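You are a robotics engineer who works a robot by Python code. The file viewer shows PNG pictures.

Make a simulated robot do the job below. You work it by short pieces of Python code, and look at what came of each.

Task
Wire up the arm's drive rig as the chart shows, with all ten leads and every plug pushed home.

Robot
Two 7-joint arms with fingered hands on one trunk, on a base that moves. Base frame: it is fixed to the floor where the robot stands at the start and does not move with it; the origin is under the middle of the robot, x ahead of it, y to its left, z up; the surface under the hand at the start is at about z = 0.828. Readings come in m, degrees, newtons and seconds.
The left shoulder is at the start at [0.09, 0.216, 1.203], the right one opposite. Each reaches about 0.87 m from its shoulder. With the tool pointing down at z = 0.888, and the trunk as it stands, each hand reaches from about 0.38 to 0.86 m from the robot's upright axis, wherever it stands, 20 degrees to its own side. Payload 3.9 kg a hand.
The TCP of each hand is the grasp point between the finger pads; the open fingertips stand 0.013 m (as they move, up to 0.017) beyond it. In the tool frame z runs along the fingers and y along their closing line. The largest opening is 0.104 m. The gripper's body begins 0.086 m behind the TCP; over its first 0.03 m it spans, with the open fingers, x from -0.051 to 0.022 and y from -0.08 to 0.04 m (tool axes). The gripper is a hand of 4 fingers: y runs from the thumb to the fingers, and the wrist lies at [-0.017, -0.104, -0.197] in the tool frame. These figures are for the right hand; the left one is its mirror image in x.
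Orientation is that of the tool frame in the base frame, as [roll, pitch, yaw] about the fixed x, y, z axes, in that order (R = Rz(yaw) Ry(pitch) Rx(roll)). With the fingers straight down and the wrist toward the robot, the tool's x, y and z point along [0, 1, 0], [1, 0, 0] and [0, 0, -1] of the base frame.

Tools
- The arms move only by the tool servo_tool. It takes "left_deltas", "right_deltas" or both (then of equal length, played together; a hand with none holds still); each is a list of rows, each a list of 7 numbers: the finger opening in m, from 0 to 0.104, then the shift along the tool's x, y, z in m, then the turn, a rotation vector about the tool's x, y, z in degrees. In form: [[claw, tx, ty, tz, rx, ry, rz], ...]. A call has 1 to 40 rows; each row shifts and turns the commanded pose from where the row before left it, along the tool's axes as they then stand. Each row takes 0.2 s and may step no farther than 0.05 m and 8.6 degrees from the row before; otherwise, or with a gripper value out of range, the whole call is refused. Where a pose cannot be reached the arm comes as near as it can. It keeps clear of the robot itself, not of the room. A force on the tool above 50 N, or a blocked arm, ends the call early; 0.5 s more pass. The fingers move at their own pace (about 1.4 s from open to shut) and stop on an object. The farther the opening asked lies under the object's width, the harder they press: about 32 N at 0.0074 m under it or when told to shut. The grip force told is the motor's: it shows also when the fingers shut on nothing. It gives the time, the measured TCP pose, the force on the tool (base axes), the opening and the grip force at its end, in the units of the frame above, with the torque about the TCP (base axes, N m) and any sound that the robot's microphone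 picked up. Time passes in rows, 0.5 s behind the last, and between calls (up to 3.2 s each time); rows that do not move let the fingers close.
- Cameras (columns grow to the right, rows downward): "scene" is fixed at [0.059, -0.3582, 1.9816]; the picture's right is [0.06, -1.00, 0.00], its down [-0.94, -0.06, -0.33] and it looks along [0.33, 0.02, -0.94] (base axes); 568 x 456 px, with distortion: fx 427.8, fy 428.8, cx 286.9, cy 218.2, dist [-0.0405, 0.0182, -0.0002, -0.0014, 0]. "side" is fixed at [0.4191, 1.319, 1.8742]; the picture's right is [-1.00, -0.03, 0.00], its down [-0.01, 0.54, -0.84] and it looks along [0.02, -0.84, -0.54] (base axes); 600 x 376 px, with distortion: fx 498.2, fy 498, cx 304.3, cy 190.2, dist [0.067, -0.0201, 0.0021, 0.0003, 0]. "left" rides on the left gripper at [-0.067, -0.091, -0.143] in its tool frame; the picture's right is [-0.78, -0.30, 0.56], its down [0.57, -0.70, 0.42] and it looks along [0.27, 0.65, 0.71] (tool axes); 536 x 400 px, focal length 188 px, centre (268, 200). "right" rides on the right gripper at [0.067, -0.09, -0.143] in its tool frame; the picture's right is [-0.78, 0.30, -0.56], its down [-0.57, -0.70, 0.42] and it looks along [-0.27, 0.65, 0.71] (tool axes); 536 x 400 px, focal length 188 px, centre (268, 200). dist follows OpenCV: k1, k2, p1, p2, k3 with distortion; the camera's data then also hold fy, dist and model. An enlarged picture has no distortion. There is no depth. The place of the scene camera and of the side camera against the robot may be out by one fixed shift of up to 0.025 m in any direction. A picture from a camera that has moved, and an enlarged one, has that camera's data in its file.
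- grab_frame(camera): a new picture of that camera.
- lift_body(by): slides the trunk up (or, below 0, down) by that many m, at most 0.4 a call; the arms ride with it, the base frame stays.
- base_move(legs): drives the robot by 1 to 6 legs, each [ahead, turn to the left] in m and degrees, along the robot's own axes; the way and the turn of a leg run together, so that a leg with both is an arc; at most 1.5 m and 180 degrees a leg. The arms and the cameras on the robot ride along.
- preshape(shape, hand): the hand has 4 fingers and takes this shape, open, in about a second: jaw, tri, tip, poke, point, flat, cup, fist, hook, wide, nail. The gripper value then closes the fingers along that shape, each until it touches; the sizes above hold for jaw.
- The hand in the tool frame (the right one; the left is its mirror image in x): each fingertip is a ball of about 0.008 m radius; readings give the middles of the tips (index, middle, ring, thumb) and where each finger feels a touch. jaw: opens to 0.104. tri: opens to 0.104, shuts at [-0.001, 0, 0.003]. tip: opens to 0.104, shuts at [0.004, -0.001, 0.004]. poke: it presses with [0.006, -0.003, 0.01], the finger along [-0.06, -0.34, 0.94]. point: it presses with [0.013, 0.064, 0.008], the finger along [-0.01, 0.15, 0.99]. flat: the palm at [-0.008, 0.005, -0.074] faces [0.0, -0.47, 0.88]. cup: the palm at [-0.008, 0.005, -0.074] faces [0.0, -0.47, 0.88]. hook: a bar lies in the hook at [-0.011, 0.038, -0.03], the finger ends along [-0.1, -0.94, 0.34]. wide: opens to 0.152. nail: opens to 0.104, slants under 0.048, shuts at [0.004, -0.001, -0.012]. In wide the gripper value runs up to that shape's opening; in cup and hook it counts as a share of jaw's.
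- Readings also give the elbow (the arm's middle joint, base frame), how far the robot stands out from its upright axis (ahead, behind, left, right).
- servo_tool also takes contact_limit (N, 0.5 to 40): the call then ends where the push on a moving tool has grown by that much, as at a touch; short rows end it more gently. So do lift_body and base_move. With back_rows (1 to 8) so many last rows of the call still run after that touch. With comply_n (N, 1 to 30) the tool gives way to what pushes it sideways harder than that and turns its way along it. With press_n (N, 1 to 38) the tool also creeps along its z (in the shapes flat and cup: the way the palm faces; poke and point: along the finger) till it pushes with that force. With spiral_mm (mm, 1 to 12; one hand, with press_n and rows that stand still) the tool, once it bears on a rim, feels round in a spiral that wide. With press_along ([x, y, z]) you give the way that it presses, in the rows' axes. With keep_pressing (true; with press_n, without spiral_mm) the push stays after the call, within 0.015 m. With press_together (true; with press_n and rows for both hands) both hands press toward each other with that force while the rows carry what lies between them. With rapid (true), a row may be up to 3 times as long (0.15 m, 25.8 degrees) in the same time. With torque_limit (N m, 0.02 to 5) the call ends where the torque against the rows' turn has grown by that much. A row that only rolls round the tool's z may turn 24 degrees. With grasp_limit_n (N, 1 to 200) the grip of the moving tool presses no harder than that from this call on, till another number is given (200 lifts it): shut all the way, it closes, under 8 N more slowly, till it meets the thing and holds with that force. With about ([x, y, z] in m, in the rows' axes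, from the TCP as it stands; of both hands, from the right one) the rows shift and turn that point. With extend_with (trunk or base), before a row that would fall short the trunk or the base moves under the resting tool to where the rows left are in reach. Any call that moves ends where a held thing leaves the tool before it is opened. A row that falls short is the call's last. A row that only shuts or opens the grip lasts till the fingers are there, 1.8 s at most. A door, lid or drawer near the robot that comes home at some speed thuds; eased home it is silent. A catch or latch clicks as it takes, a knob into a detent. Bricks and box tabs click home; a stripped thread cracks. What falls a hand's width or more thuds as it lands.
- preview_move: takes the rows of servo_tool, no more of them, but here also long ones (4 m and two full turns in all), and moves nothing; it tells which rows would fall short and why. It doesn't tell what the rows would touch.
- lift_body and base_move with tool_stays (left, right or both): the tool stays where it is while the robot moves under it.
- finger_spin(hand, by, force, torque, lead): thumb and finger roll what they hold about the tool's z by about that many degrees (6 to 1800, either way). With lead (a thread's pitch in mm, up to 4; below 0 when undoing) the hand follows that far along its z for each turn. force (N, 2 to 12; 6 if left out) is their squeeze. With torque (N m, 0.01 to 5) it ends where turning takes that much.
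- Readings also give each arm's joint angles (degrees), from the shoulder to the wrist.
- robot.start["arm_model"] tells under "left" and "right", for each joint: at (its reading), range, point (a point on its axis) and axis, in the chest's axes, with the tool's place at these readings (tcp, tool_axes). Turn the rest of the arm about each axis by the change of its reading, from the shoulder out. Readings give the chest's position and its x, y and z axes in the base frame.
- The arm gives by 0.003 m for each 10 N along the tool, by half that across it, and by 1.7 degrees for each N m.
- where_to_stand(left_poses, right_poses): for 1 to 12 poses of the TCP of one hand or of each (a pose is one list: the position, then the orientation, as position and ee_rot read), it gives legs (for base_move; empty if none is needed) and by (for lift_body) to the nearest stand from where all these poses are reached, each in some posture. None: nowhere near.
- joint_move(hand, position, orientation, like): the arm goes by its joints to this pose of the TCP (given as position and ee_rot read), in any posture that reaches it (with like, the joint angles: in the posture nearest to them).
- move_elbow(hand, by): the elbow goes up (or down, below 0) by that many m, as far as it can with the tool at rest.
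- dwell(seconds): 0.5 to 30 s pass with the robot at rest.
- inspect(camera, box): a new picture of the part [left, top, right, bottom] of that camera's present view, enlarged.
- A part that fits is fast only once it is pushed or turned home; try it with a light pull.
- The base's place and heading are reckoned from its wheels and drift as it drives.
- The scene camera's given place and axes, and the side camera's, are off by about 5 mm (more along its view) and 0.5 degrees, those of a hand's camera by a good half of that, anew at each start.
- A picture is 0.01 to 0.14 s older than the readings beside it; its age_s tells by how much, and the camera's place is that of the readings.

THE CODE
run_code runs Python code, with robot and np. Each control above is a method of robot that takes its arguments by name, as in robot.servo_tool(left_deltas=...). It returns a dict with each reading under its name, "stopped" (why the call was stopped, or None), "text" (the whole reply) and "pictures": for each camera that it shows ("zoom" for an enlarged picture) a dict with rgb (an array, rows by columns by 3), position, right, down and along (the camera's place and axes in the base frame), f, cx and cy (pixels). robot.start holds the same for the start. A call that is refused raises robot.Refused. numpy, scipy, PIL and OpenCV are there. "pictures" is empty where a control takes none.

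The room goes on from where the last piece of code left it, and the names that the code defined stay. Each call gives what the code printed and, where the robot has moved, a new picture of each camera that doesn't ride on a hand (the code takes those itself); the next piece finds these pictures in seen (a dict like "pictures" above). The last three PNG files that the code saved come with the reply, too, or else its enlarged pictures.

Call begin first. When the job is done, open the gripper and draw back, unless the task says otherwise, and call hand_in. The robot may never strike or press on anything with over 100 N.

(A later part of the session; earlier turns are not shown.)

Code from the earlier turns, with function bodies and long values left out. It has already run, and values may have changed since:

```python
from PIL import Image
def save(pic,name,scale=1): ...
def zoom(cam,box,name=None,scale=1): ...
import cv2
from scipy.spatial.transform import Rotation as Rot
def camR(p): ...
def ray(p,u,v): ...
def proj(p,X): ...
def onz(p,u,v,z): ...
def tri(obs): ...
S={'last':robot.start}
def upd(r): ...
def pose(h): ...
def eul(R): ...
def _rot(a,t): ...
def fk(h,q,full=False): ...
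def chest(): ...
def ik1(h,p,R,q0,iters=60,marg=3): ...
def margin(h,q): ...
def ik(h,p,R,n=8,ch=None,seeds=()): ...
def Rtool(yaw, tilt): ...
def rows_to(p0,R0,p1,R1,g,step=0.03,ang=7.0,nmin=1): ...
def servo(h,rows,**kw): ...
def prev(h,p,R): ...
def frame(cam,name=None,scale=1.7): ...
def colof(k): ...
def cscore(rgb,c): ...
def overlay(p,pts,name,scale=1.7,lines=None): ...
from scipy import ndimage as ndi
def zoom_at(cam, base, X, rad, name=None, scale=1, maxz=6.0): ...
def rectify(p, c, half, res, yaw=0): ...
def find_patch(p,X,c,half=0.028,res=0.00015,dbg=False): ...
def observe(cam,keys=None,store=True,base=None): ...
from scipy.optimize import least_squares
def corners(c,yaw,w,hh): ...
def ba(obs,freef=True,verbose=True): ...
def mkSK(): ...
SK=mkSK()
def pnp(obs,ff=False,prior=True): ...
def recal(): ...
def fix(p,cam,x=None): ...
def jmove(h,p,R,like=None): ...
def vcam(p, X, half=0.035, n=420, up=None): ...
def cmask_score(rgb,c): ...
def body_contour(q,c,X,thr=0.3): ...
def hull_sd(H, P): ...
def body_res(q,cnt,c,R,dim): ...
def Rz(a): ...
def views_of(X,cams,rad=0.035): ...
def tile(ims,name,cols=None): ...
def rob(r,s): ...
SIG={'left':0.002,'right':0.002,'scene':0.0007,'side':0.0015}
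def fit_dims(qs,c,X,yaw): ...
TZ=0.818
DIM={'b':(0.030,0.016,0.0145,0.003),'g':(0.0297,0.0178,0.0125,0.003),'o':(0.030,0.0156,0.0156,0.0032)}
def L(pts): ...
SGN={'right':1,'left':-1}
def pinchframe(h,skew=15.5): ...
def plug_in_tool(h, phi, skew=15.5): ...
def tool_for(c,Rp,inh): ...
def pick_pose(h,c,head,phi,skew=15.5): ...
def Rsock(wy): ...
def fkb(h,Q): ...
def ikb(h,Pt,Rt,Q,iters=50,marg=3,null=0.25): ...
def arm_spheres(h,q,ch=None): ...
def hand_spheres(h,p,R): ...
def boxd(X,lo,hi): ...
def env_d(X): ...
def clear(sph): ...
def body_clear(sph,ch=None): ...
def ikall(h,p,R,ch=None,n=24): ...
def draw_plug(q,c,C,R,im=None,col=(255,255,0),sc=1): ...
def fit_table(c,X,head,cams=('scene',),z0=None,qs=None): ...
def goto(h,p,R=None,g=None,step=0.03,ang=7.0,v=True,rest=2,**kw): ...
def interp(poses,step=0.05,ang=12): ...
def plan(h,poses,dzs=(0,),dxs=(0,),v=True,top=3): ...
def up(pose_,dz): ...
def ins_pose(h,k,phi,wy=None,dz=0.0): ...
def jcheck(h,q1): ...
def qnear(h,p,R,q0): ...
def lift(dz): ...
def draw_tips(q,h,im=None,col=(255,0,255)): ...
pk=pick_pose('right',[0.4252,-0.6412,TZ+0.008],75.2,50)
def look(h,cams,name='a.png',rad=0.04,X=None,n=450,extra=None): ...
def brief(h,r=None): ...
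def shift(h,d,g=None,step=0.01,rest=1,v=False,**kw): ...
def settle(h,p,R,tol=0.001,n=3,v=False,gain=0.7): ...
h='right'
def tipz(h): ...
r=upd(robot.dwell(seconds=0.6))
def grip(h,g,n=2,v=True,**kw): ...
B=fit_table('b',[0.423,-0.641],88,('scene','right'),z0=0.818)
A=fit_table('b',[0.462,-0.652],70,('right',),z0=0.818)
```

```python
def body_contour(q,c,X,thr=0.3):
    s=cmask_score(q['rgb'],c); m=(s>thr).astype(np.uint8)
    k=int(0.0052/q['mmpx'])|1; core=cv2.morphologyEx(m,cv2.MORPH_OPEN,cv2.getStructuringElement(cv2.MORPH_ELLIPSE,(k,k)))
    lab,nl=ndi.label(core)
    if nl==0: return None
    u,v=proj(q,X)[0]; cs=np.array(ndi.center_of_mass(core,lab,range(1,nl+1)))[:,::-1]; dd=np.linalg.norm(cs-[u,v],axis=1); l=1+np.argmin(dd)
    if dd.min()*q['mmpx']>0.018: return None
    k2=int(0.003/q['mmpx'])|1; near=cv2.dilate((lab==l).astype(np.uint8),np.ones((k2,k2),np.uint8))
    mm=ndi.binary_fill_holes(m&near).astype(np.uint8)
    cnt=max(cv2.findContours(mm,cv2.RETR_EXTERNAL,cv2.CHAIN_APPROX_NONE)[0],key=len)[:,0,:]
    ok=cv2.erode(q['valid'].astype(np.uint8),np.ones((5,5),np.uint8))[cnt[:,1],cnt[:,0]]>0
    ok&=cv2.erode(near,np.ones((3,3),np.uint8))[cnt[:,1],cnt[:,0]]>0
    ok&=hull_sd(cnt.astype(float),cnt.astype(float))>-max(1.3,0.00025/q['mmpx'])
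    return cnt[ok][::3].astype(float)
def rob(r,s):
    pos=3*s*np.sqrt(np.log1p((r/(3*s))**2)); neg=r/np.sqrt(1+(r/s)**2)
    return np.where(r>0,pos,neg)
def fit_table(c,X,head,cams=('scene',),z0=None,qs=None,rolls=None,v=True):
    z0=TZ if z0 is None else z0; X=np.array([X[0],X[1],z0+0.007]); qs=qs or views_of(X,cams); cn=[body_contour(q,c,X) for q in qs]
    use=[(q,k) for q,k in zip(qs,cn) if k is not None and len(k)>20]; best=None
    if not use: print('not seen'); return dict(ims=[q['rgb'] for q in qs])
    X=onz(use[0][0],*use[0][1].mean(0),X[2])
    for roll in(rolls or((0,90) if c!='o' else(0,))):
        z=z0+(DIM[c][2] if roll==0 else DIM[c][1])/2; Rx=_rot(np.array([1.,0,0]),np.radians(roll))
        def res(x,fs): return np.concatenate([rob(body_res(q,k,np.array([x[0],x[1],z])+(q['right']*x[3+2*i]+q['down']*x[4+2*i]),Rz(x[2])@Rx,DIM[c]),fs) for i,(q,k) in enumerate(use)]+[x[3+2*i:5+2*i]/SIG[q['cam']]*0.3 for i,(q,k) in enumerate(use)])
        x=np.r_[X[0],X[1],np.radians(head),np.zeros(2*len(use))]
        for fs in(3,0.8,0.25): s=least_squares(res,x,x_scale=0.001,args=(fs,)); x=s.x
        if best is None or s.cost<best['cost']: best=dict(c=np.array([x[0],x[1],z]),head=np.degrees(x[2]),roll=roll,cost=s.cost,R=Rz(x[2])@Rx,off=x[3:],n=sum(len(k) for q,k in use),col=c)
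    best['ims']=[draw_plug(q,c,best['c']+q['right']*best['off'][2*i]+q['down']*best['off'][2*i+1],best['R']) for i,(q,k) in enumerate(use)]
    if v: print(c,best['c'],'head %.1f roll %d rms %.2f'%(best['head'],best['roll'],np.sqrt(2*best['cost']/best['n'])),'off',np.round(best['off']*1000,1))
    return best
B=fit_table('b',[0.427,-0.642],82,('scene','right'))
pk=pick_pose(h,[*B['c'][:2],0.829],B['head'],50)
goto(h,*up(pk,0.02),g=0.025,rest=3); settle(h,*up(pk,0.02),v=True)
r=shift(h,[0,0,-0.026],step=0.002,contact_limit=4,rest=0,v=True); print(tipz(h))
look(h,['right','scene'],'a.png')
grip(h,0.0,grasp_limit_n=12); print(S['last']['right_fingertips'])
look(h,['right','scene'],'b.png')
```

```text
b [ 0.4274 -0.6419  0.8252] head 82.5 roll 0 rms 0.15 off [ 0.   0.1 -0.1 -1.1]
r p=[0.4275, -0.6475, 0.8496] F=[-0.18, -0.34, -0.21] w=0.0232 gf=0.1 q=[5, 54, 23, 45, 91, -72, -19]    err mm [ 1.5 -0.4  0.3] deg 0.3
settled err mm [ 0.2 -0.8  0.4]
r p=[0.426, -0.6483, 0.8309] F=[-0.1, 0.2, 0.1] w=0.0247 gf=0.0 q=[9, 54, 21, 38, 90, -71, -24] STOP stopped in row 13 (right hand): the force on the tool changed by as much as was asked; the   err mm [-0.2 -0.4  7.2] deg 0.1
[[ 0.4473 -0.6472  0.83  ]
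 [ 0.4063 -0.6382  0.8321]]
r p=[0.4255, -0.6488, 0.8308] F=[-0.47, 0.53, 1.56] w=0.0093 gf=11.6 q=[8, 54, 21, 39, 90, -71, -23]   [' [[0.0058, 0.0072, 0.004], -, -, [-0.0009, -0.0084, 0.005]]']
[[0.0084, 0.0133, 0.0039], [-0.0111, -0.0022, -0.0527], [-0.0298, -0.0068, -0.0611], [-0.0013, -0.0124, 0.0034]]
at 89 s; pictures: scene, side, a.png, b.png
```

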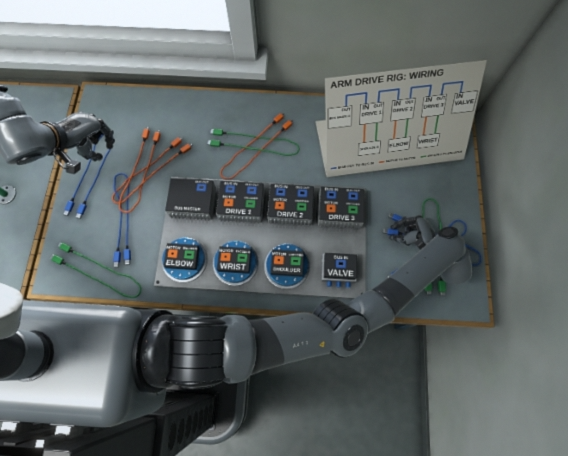

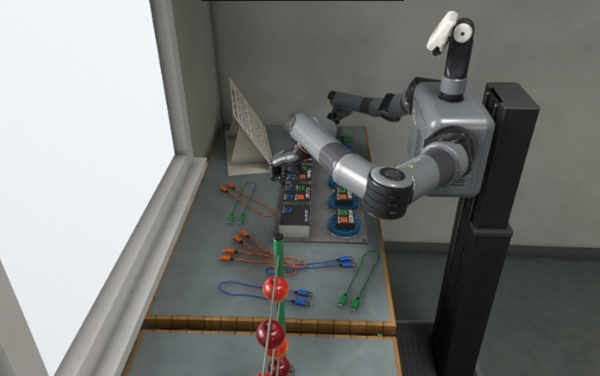

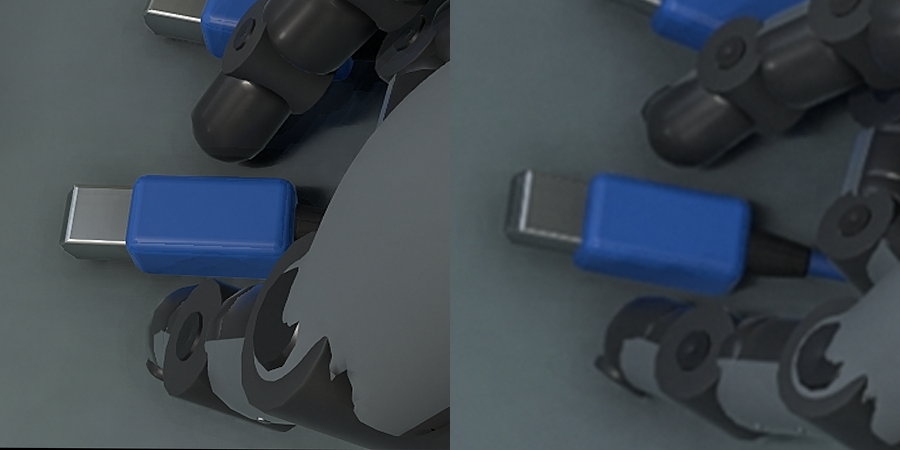

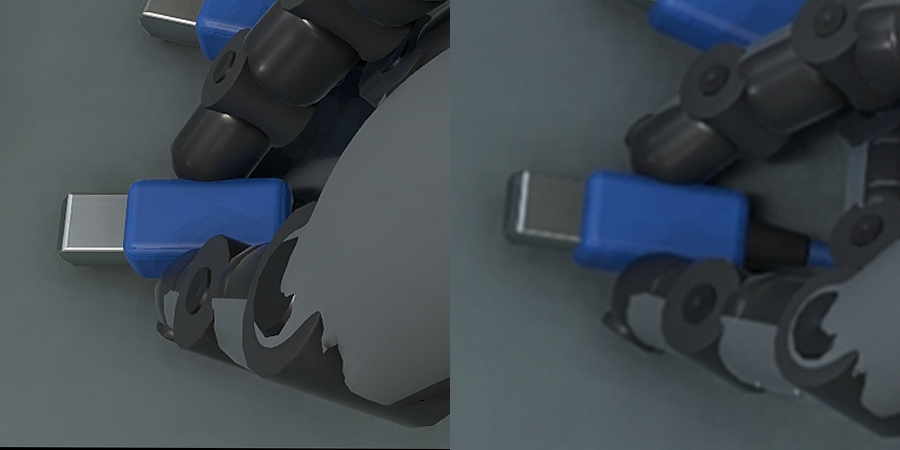

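```python
def fit6(c,C0_,R0_,qs,sigp=0.004,sigr=12,offs=None,v=True):
    cn=[body_contour(q,c,C0_) for q in qs]; use=[(q,k) for q,k in zip(qs,cn) if k is not None and len(k)>12]
    if not use: print('not seen'); return None
    sig=[(offs or {}).get(q['cam'],SIG[q['cam']]) for q,k in use]
    def un(x): return C0_+x[:3],R0_@Rot.from_rotvec(x[3:6]*20).as_matrix()
    def res(x,fs):
        C,R=un(x)
        return np.concatenate([rob(body_res(q,k,C+(q['right']*x[6+2*i]+q['down']*x[7+2*i]),R,DIM[c]),fs)*min(1,0.00028/q['srcpx'])**0.5 for i,(q,k) in enumerate(use)]+[x[6+2*i:8+2*i]/sig[i]*0.3 for i in range(len(use))]+[x[:3]/sigp*0.3,np.degrees(x[3:6]*20)/sigr*0.3])
    x=np.zeros(6+2*len(use))
    for fs in(3,0.8,0.25): s=least_squares(res,x,x_scale=0.001,args=(fs,)); x=s.x
    C,R=un(x); cov=np.linalg.inv(s.jac.T@s.jac)*0.09; sd_=np.sqrt(np.diag(cov))
    out=dict(c=C,R=R,off=x[6:],col=c,sd=sd_,ims=[],cams=[q['cam'] for q,k in use])
    for i,(q,k) in enumerate(use):
        im=q['rgb'].copy(); im[k[:,1].astype(int),k[:,0].astype(int)]=(255,0,0)
        out['ims'].append(draw_plug(q,c,C+q['right']*x[6+2*i]+q['down']*x[7+2*i],R,Image.fromarray(im)))
    if v: print('fit',out['cams'],'rms %.2f'%np.sqrt(2*s.cost/sum(len(k) for q,k in use)),'d mm',np.round(x[:3]*1000,1),'drot(plug axes)',np.round(np.degrees(x[3:6]*20),1),'sd',np.round(sd_[:3]*1000,1),np.round(np.degrees(sd_[3:6]*20),1),'off',np.round(x[6:]*1000,1))
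    return out
INH={}
def plug_world(h): p,R=pose(h); return p+R@INH[h][0],R@INH[h][1]
def set_inhand(h,C,Rp): p,R=pose(h); INH[h]=(R.T@(C-p),R.T@Rp)
def describe(h):
    o,P=pinchframe(h); a=P.T@INH[h][1][:,0]; y=P.T@INH[h][1][:,1]
    print('in hand: phi %.1f'%np.degrees(np.arctan2(SGN[h]*a[0],a[2])),'axis off-plane %.1f'%np.degrees(np.arcsin(a[1])),'width dir',np.round(y,2),'pinch in plug mm',np.round(INH[h][1].T@(o-INH[h][0])*1000,1))
def measure(h,c,cams,name='a.png',**kw):
    C,R=plug_world(h); f=fit6(c,C,R,views_of(C,cams),offs={h:0.0004},**kw)
    if f: set_inhand(h,f['c'],f['R']); describe(h); tile(f['ims'],name)
    return f
set_inhand(h,B['c']+[0,0,0.0015],B['R']); describe(h)
shift(h,[0,0,0.04],step=0.008,rest=2,v=True)
f=measure(h,'b',('right','scene'))
```

```text
in hand: phi 50.0 axis off-plane -0.0 width dir [-0. -1. -0.] pinch in plug mm [-1.7  0.3  3.8]
r p=[0.4254, -0.6487, 0.8707] F=[-0.65, -0.06, -0.13] w=0.0087 gf=5.6 q=[1, 55, 24, 51, 91, -72, -15]   [' [[0.0065, 0.0091, 0.003], -, -, [0.0004, -0.0064, 0.0031]]'] err mm [-0.1  0.1 -0.1] deg 0.1
fit ['right', 'scene'] rms 0.19 d mm [ 2.1 -0.  -1.9] drot(plug axes) [ 1.  -3.8  4.6] sd [0.5 0.4 0.8] [2.  1.7 0.9] off [-0.3 -0.4  0.9  1.4]
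in hand: phi 53.8 axis off-plane -4.7 width dir [-0.05 -1.   -0.06] pinch in plug mm [-1.4  2.6  5.8]
at 91 s; pictures: scene, side, a.png
```

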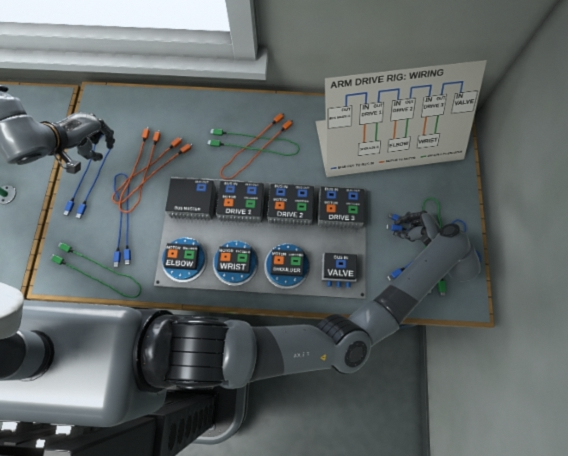

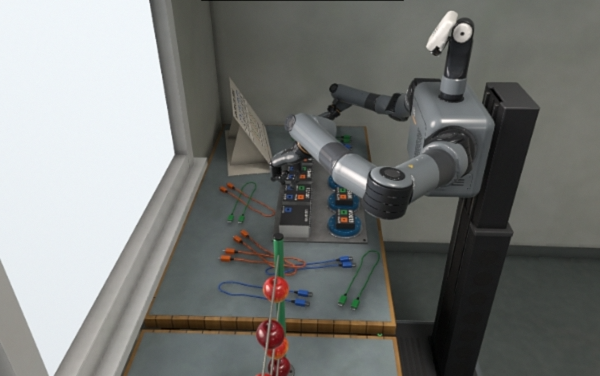

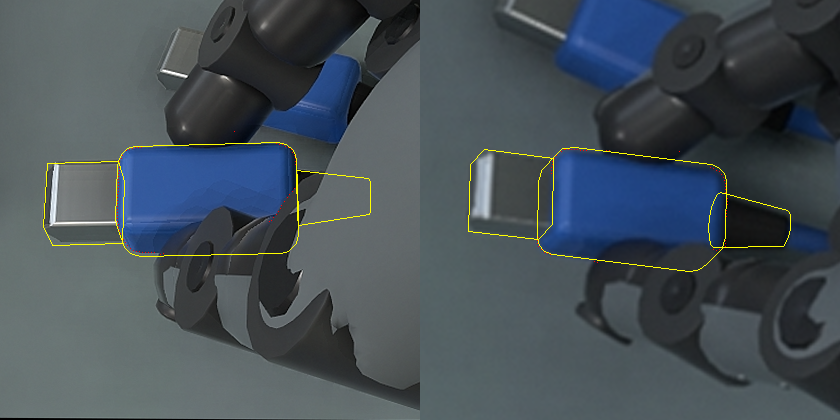

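```python
c0,C0=chest()
for q in([-25,20,0,115,-90,20,-90],[-30,25,-20,120,-100,40,-100],[-35,25,-10,125,-110,45,-110]):
    p,R=fk('left',np.array(q,float)); print(q,C0@p+c0,eul(C0@R).round(),jcheck('left',q),arm_spheres('left',np.array(q,float))[2][0])
```

```text
[-25, 20, 0, 115, -90, 20, -90] [0.5178 0.2279 1.0434] [ -60.   18. -112.] ((np.float64(0.0999929530611299), 'upper-pole'), np.float64(0.10602732937580037), np.float64(1.043431958508814)) [-0.034   0.3173  1.0045]
[-30, 25, -20, 120, -100, 40, -100] [0.3689 0.0063 0.9695] [ -74.   22. -157.] ((np.float64(0.04297610546994718), 'tcp-motors'), np.float64(0.04207592413959925), np.float64(0.9695403972899461)) [-0.0602  0.3281  1.0203]
[-35, 25, -10, 125, -110, 45, -110] [0.3653 0.0579 0.9533] [ -91.   38. -168.] ((np.float64(0.04926596057169985), 'tcp-motors'), np.float64(0.059616575274879346), np.float64(0.9533078753118951)) [-0.0827  0.3293  1.0334]
at 91 s; pictures: none, as the robot has not moved
```

```python
res=[]
for p in([0.15,0.48,1.0],[0.2,0.42,1.0],[0.1,0.55,1.0]):
    for yaw in(0,40,80):
        for o in ikall('left',p,Rtool(yaw,0))[:3]:
            j=jcheck('left',o[0]); res.append((np.abs(o[0]-S['last']['left_joint angles']).sum(),p,yaw,o[0].round(),round(o[1]),round(j[0][0],3),j[0][1],round(j[1],3),round(j[2],2)))
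for r_ in sorted(res,key=lambda a:a[0])[:10]: print(r_)
```

```text
(np.float64(403.7067867800504), [0.1, 0.55, 1.0], 0, array([ 132.,   75.,  106.,  108.,  -99.,  -75., -151.]), 21, np.float64(0.12), 'upper-pole', np.float64(-0.024), np.float64(1.0))
(np.float64(427.1850208642316), [0.15, 0.48, 1.0], 0, array([ 127.,   61.,  113.,  124.,  -90.,  -75., -156.]), 16, np.float64(0.12), 'upper-pole', np.float64(-0.056), np.float64(1.0))
(np.float64(430.34179969499127), [0.1, 0.55, 1.0], 40, array([  97.,   56.,  116.,  125.,  -62.,  -88., -126.]), 19, np.float64(0.119), 'upper-pole', np.float64(-0.043), np.float64(1.0))
(np.float64(436.9451158873324), [0.15, 0.48, 1.0], 40, array([ 167.,   64.,   91.,  138.,  -73.,  -42., -153.]), 3, np.float64(0.12), 'upper-pole', np.float64(-0.091), np.float64(0.99))
(np.float64(449.1187660125881), [0.15, 0.48, 1.0], 40, array([ 120.,   51.,  113.,  140.,  -64.,  -72., -136.]), 4, np.float64(0.12), 'upper-pole', np.float64(-0.069), np.float64(1.0))
(np.float64(454.25702310416744), [0.1, 0.55, 1.0], 80, array([ 122.,   52.,  111.,  136.,  -53.,  -50., -108.]), 8, np.float64(0.12), 'upper-pole', np.float64(-0.056), np.float64(1.0))
(np.float64(578.6391822469656), [0.1, 0.55, 1.0], 0, array([134.,  73., 102., 130.,  84.,  74.,   8.]), 14, np.float64(0.12), 'upper-pole', np.float64(-0.131), np.float64(1.0))
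(np.float64(622.492689455034), [0.1, 0.55, 1.0], 0, array([-44.,  11.,  79., 112., -98.,  95., 119.]), 20, np.float64(-0.001), 'tcp-pole', np.float64(0.07), np.float64(0.99))
(np.float64(629.1719749232236), [0.15, 0.48, 1.0], 0, array([ -45.,    4.,   72.,  128., -101.,   91.,  128.]), 16, np.float64(0.052), 'tcp-pole', np.float64(0.036), np.float64(1.0))
(np.float64(634.3019230005943), [0.2, 0.42, 1.0], 0, array([ -46.,    2.,   63.,  140., -108.,   87.,  138.]), 4, np.float64(0.098), 'tcp-pole', np.float64(0.022), np.float64(1.0))
at 91 s; pictures: none, as the robot has not moved
```

```python
def jq(h,q):
    c,C=chest(); p,R=fk(h,np.array(q,float)); return jmove(h,C@p+c,C@R,q)
jq('left',[-25,20,0,112,-90,20,-90])
print(brief('right'))
f=measure(h,'b',('right','scene','side'))
```

```text
l p=[0.5195, 0.238, 1.0157] F=[0.5, -0.6, -0.9] w=0.0192 gf=0.1 q=[-17, 61, -19, 112, -98, -11, -48]    elbow [0.0249, 0.4736, 1.1137]
r p=[0.4258, -0.6493, 0.8693] F=[-0.65, -0.06, -0.13] w=0.0087 gf=5.1 q=[1, 55, 24, 51, 91, -72, -15]   [' [[0.0061, 0.009, 0.004], -, -, [0.0016, -0.007, 0.003]]']
fit ['right', 'scene', 'side'] rms 0.21 d mm [-1.7  0.2  2.5] drot(plug axes) [ 9.2  5.9 -7.3] sd [0.5 0.4 0.8] [2.6 1.5 0.8] off [-0.1 -0.4  0.3  1.   1.1 -0.2]
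in hand: phi 47.2 axis off-plane 2.0 width dir [ 0.15 -0.98 -0.11] pinch in plug mm [-2.1  1.1  3. ]
at 97 s; pictures: scene, side, a.png
```

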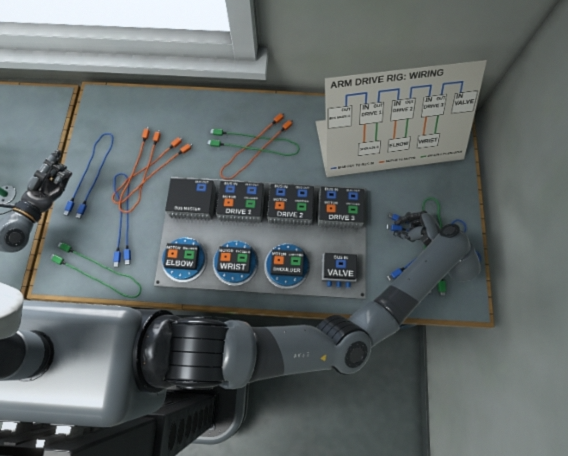

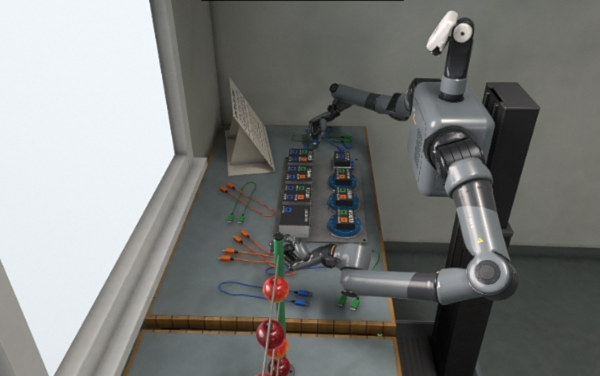

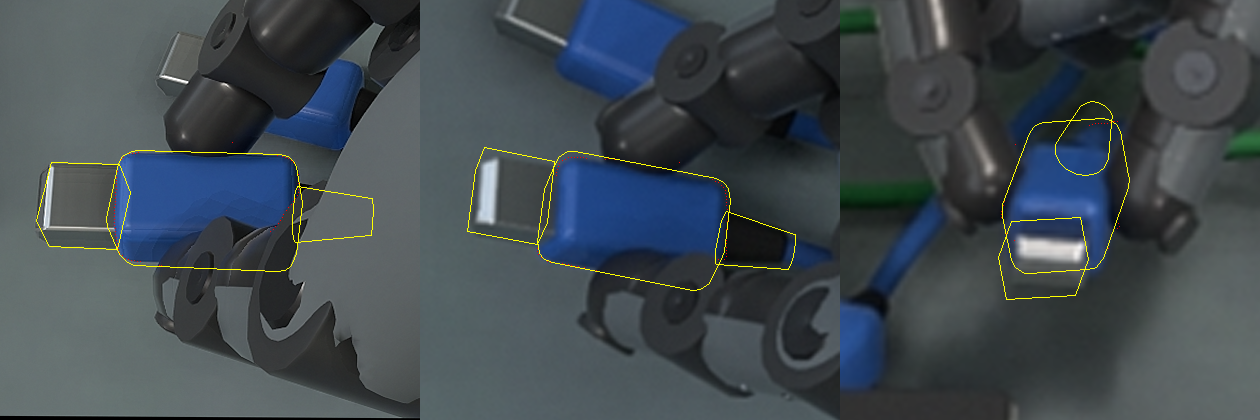

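```python
shift(h,[0,0,-0.028],step=0.008,rest=2,v=True)
def shots(h,cams,rad=0.03,n=330,X=None):
    p,R=pose(h); X=p+R@np.array([SGN[h]*0.004,0,0.004]) if X is None else X; ims=[]
    for cam in cams:
        z=zoom_at(cam,fix(frame(cam),cam),X,rad)
        if z is not None: ims.append(vcam(fix(z,cam),X,rad,n)['rgb'])
    return ims
ims=shots(h,['right','scene','side'])
grip(h,0.0,n=4,grasp_limit_n=30); print(S['last']['right_fingertips'])
ims+=shots(h,['right','scene','side'])
r=upd(robot.dwell(seconds=5)); print(brief(h,r),r['right_fingertips'])
ims+=shots(h,['right','scene','side'])
tile(ims,'a.png',3)
```

```text
r p=[0.4256, -0.6483, 0.8422] F=[-0.29, 0.01, -0.57] w=0.0087 gf=5.0 q=[6, 54, 22, 43, 90, -71, -21]   [' [[0.0057, 0.0089, 0.0049], -, -, [0.0013, -0.0068, 0.0029]]'] err mm [-0.2  1.   0.9] deg 0.0
r p=[0.4257, -0.6485, 0.8422] F=[-0.3, 0.11, -0.19] w=0.0082 gf=13.8 q=[6, 54, 22, 43, 90, -71, -21]   [' [[0.0062, 0.0086, 0.0036], -, -, [-0.0014, -0.0046, 0.0032]]']
[[0.0077, 0.0132, 0.0044], [-0.0113, -0.0018, -0.057], [-0.0299, -0.0043, -0.0638], [-0.0041, -0.0112, 0.0024]]
r p=[0.4258, -0.6484, 0.8423] F=[0.07, 0.1, -0.14] w=0.0082 gf=13.3 q=[6, 54, 22, 43, 90, -71, -21]   [' [[0.0065, 0.009, 0.0044], -, -, [0.0003, -0.0061, 0.003]]'] [[0.0077, 0.0132, 0.0044], [-0.0113, -0.0018, -0.057], [-0.0299, -0.0043, -0.0638], [-0.0014, -0.0112, 0.0028]]
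at 105 s; pictures: scene, side, a.png
```

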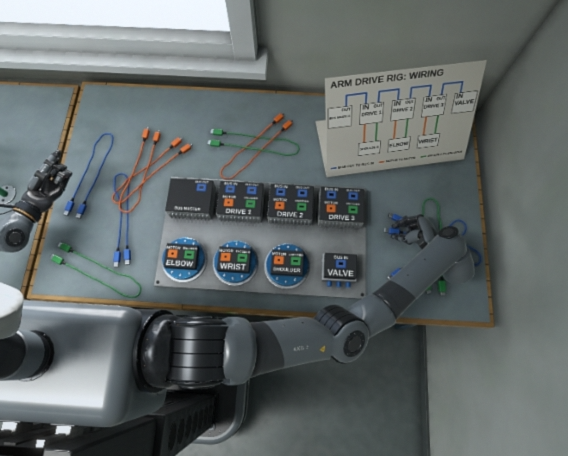

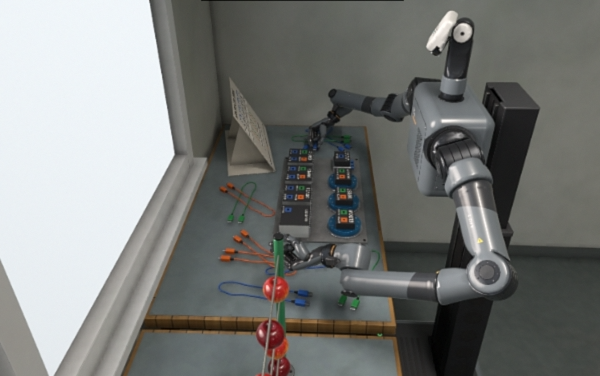

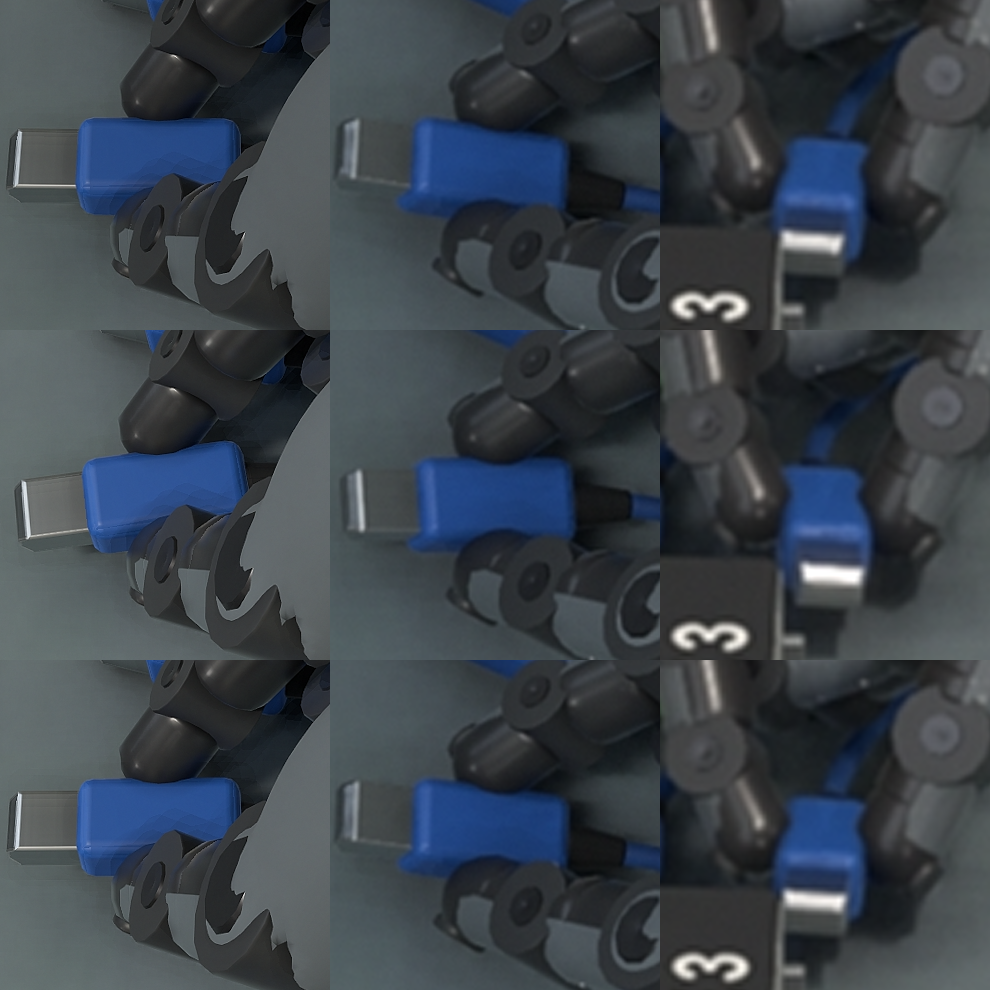

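```python
def flog(h,n=8,dt=0.5):
    for i in range(n):
        r=upd(robot.dwell(seconds=dt)); T=r[h+'_fingertips']; print(r['t'],T[0],T[3],r[h+'_grasp_force'],r[h+'_grip_width'])
flog(h,10)
grip(h,0.0,n=2,grasp_limit_n=30); print(S['last']['right_fingertips'])
flog(h,4)
```

```text
105.0 [0.0077, 0.0132, 0.0044] [-0.0014, -0.0112, 0.0028] 13.5 0.0082
105.5 [0.0077, 0.0132, 0.0044] [-0.0014, -0.0112, 0.0028] 13.4 0.0082
106.0 [0.0077, 0.0132, 0.0044] [-0.0014, -0.0112, 0.0028] 13.3 0.0082
106.5 [0.0077, 0.0132, 0.0044] [-0.0014, -0.0112, 0.0028] 13.7 0.0082
107.1 [0.0077, 0.0132, 0.0044] [-0.0014, -0.0112, 0.0028] 13.7 0.0082
107.6 [0.0077, 0.0132, 0.0044] [-0.0014, -0.0112, 0.0028] 13.8 0.0082
108.1 [0.0077, 0.0132, 0.0044] [-0.0025, -0.0113, 0.0021] 12.8 0.0079
108.6 [0.0077, 0.0132, 0.0044] [-0.0025, -0.0113, 0.0021] 13.5 0.0079
109.1 [0.0077, 0.0132, 0.0044] [-0.0025, -0.0113, 0.0021] 13.4 0.0072
109.6 [0.0077, 0.0132, 0.0044] [-0.0025, -0.0113, 0.0021] 13.3 0.0072
r p=[0.4258, -0.6484, 0.8423] F=[0.02, 0.19, 0.34] w=0.0072 gf=13.2 q=[6, 54, 22, 43, 90, -71, -21]   [' [[0.0058, 0.0089, 0.0035], -, -, [-0.0001, -0.006, 0.0031]]']
[[0.0077, 0.0132, 0.0044], [-0.0113, -0.0018, -0.057], [-0.0299, -0.0043, -0.0638], [-0.0025, -0.0113, 0.0021]]
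110.6 [0.0077, 0.0132, 0.0044] [-0.0025, -0.0113, 0.0021] 13.8 0.0072
111.1 [0.0077, 0.0132, 0.0044] [-0.0025, -0.0113, 0.0021] 13.3 0.0072
111.6 [0.0077, 0.0132, 0.0044] [-0.0025, -0.0113, 0.0021] 13.7 0.0072
112.2 [0.0077, 0.0132, 0.0044] [-0.0015, -0.0125, 0.0029] 13.0 0.0075
at 112 s; pictures: scene, side
```

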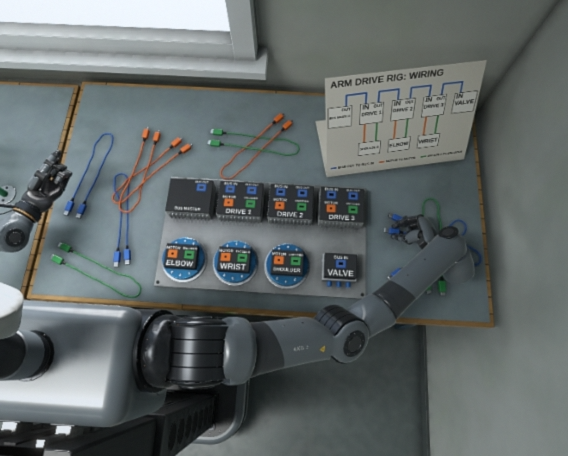

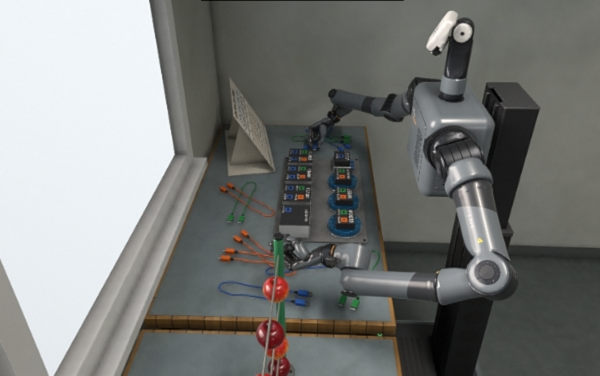

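```python
def track(h,n=12,dt=0.5):
    p,R=pose(h); X=p+R@np.array([SGN[h]*0.004,0,0.004]); b=fix(frame(h),h); out=[]
    for i in range(n):
        r=upd(robot.dwell(seconds=dt)); q=vcam(fix(zoom_at(h,b,X,0.035),h),X,0.035,350)
        s=cmask_score(q['rgb'],'b')>0.3; s[:100]=0
        cols=np.arange(112,140); top=np.array([np.argmax(s[:,c]) for c in cols]); cols2=np.arange(215,240); top2=np.array([np.argmax(s[:,c]) for c in cols2])
        out.append((r['t'],round(float(np.degrees(np.arctan2(top.mean()-top2.mean(),cols2.mean()-cols.mean()))),1),round(float(top.mean()*0.2),1),r[h+'_grasp_force']))
    print(out); return q
q=track(h,14)
grip(h,0.0,n=2,grasp_limit_n=7); q=track(h,14); tile([q['rgb']],'a.png')
```

```text
[(112.7, 0.6, 26.6, 13.7), (113.2, 0.6, 26.6, 14.0), (113.7, 0.5, 26.6, 13.4), (114.2, 0.6, 26.6, 13.7), (114.7, 0.6, 26.6, 13.7), (115.2, 0.6, 26.6, 13.8), (115.7, 0.5, 26.6, 13.6), (116.2, 0.7, 26.6, 13.2), (116.7, 0.6, 26.6, 13.4), (117.2, 0.6, 26.6, 13.3), (117.8, 2.0, 26.9, 13.4), (118.3, 2.0, 26.9, 14.0), (118.8, 2.0, 26.9, 13.6), (119.3, 2.0, 26.9, 13.0)]
r p=[0.4258, -0.6484, 0.8423] F=[-0.06, 0.19, -0.13] w=0.009 gf=3.4 q=[6, 54, 22, 43, 90, -71, -21]   [' [[0.0058, 0.0089, 0.0044], -, -, [0.0003, -0.0065, 0.0027]]']
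[(120.8, -3.3, 25.9, 2.9), (121.3, -2.8, 25.9, 3.0), (121.8, -2.9, 26.0, 3.0), (122.3, -2.7, 26.2, 3.3), (123.0, -2.4, 26.2, 3.8), (123.6, -2.5, 26.2, 3.4), (124.1, -0.1, 26.2, 3.4), (124.6, -0.2, 26.2, 3.6), (125.1, -0.1, 26.2, 3.0), (125.6, -0.1, 26.2, 3.5), (126.1, -0.2, 26.2, 3.0), (126.6, 0.4, 26.4, 3.5), (127.1, 1.9, 27.3, 3.4), (127.6, 1.7, 27.3, 3.1)]
at 128 s; pictures: scene, side, a.png
```

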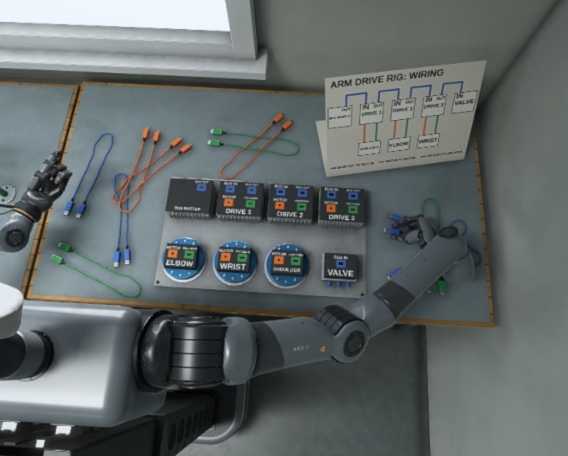

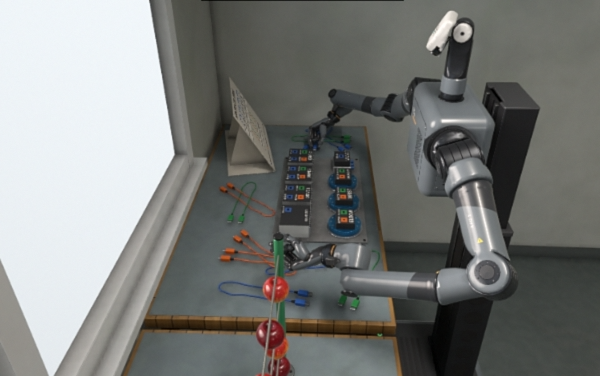

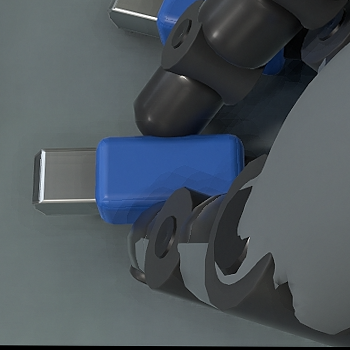

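```python
grip(h,0.0,n=3,grasp_limit_n=60)
o,P=pinchframe(h); print(S['last']['right_fingertips'])
INH[h]=plug_in_tool(h,52); 
if True:
    Rp=INH[h][1]; p,R=pose(h); upv=R.T@np.array([0,0,1.]); INH[h]=(INH[h][0]-upv*0.0045,Rp)
f=measure(h,'b',('right','scene'),'b.png')
I=tool_for(SK['D2_out']+[0,0,0.015],Rsock(90),INH[h]); print(I[0],eul(I[1]))
shift(h,[0,0,0.11],step=0.015,v=True)
print(prev(h,*up(I,0.07))['text'].split('\n')[0])
goto(h,*up(I,0.07),step=0.02,ang=5)
f=measure(h,'b',('right','scene','side'))
```

```text
r p=[0.4257, -0.6485, 0.8423] F=[0.06, -0.1, -0.17] w=0.0063 gf=14.0 q=[6, 54, 22, 43, 90, -71, -21]   [' [[0.006, 0.0088, 0.004], -, -, [-0.0021, -0.0056, 0.0037]]']
[[0.0073, 0.0123, 0.0042], [-0.011, -0.0033, -0.0556], [-0.0302, -0.0054, -0.0622], [-0.0041, -0.0113, 0.0035]]
fit ['right', 'scene'] rms 0.19 d mm [ 0.7 -0.   0.2] drot(plug axes) [ -2.5  -0.  -11. ] sd [0.4 0.4 0.6] [1.7 1.4 0.6] off [-0.1 -0.3  0.1  1. ]
in hand: phi 51.8 axis off-plane -11.0 width dir [0.18 0.98 0.08] pinch in plug mm [ 0.2 -0.4 -4.3]
[ 0.5064 -0.3846  0.898 ] [146.4037  43.5379 143.0001]
r p=[0.428, -0.6479, 0.9534] F=[-0.7, -0.5, -0.4] w=0.0059 gf=14.4 q=[-5, 59, 30, 65, 92, -76, -3]   [' [[0.0069, 0.0091, 0.0043], -, -, [-0.0006, -0.0058, 0.0028]]'] err mm [2.3 0.6 1.1] deg 0.0
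every row is in reach
r p=[0.5046, -0.3827, 0.9652] F=[-0.17, 0.25, 0.01] w=0.0066 gf=14.4 q=[-16, 28, 26, 114, 96, -62, -104]   [' [[0.0057, 0.01, 0.0043], -, -, [0.0001, -0.0059, 0.0023]]'] err mm [-1.8  1.9 -2.8] deg 0.3
fit ['right', 'side'] rms 0.16 d mm [ 1.5  1.3 -0.9] drot(plug axes) [8.8 4.8 1.4] sd [0.7 0.5 0.4] [1.6 1.4 1.2] off [0.  0.  0.5 0.6]
in hand: phi 56.6 axis off-plane -9.4 width dir [0.07 0.98 0.19] pinch in plug mm [-0.3 -2.6 -5.6]
at 137 s; pictures: scene, side, b.png, a.png
```

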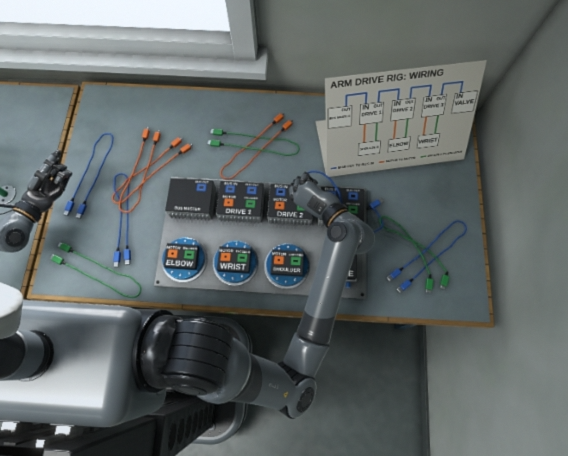

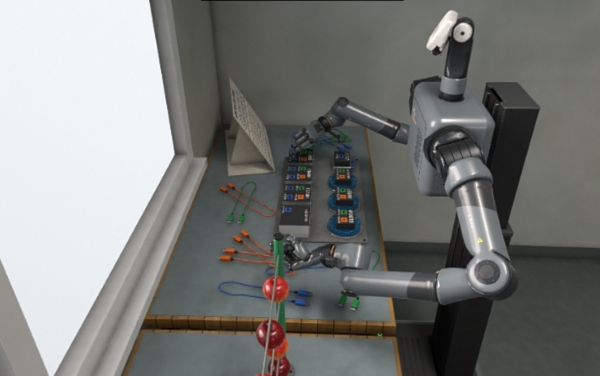

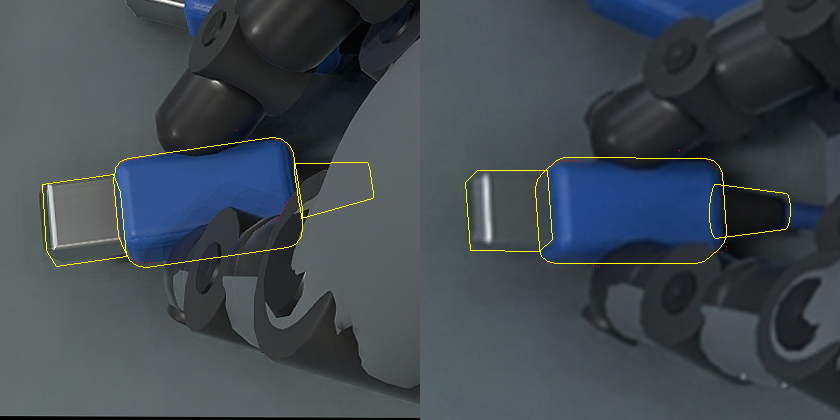

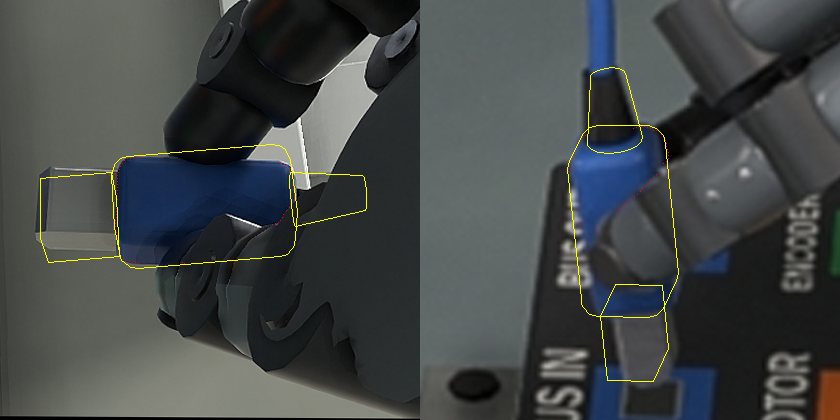

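```python
zoom('scene',[280,150,500,320],'a.png',1.5); zoom('side',[265,105,385,185],'b.png',1.5); frame('right','c.png',1.5);
```

```text
at 138 s; pictures: a.png, b.png, c.png
```

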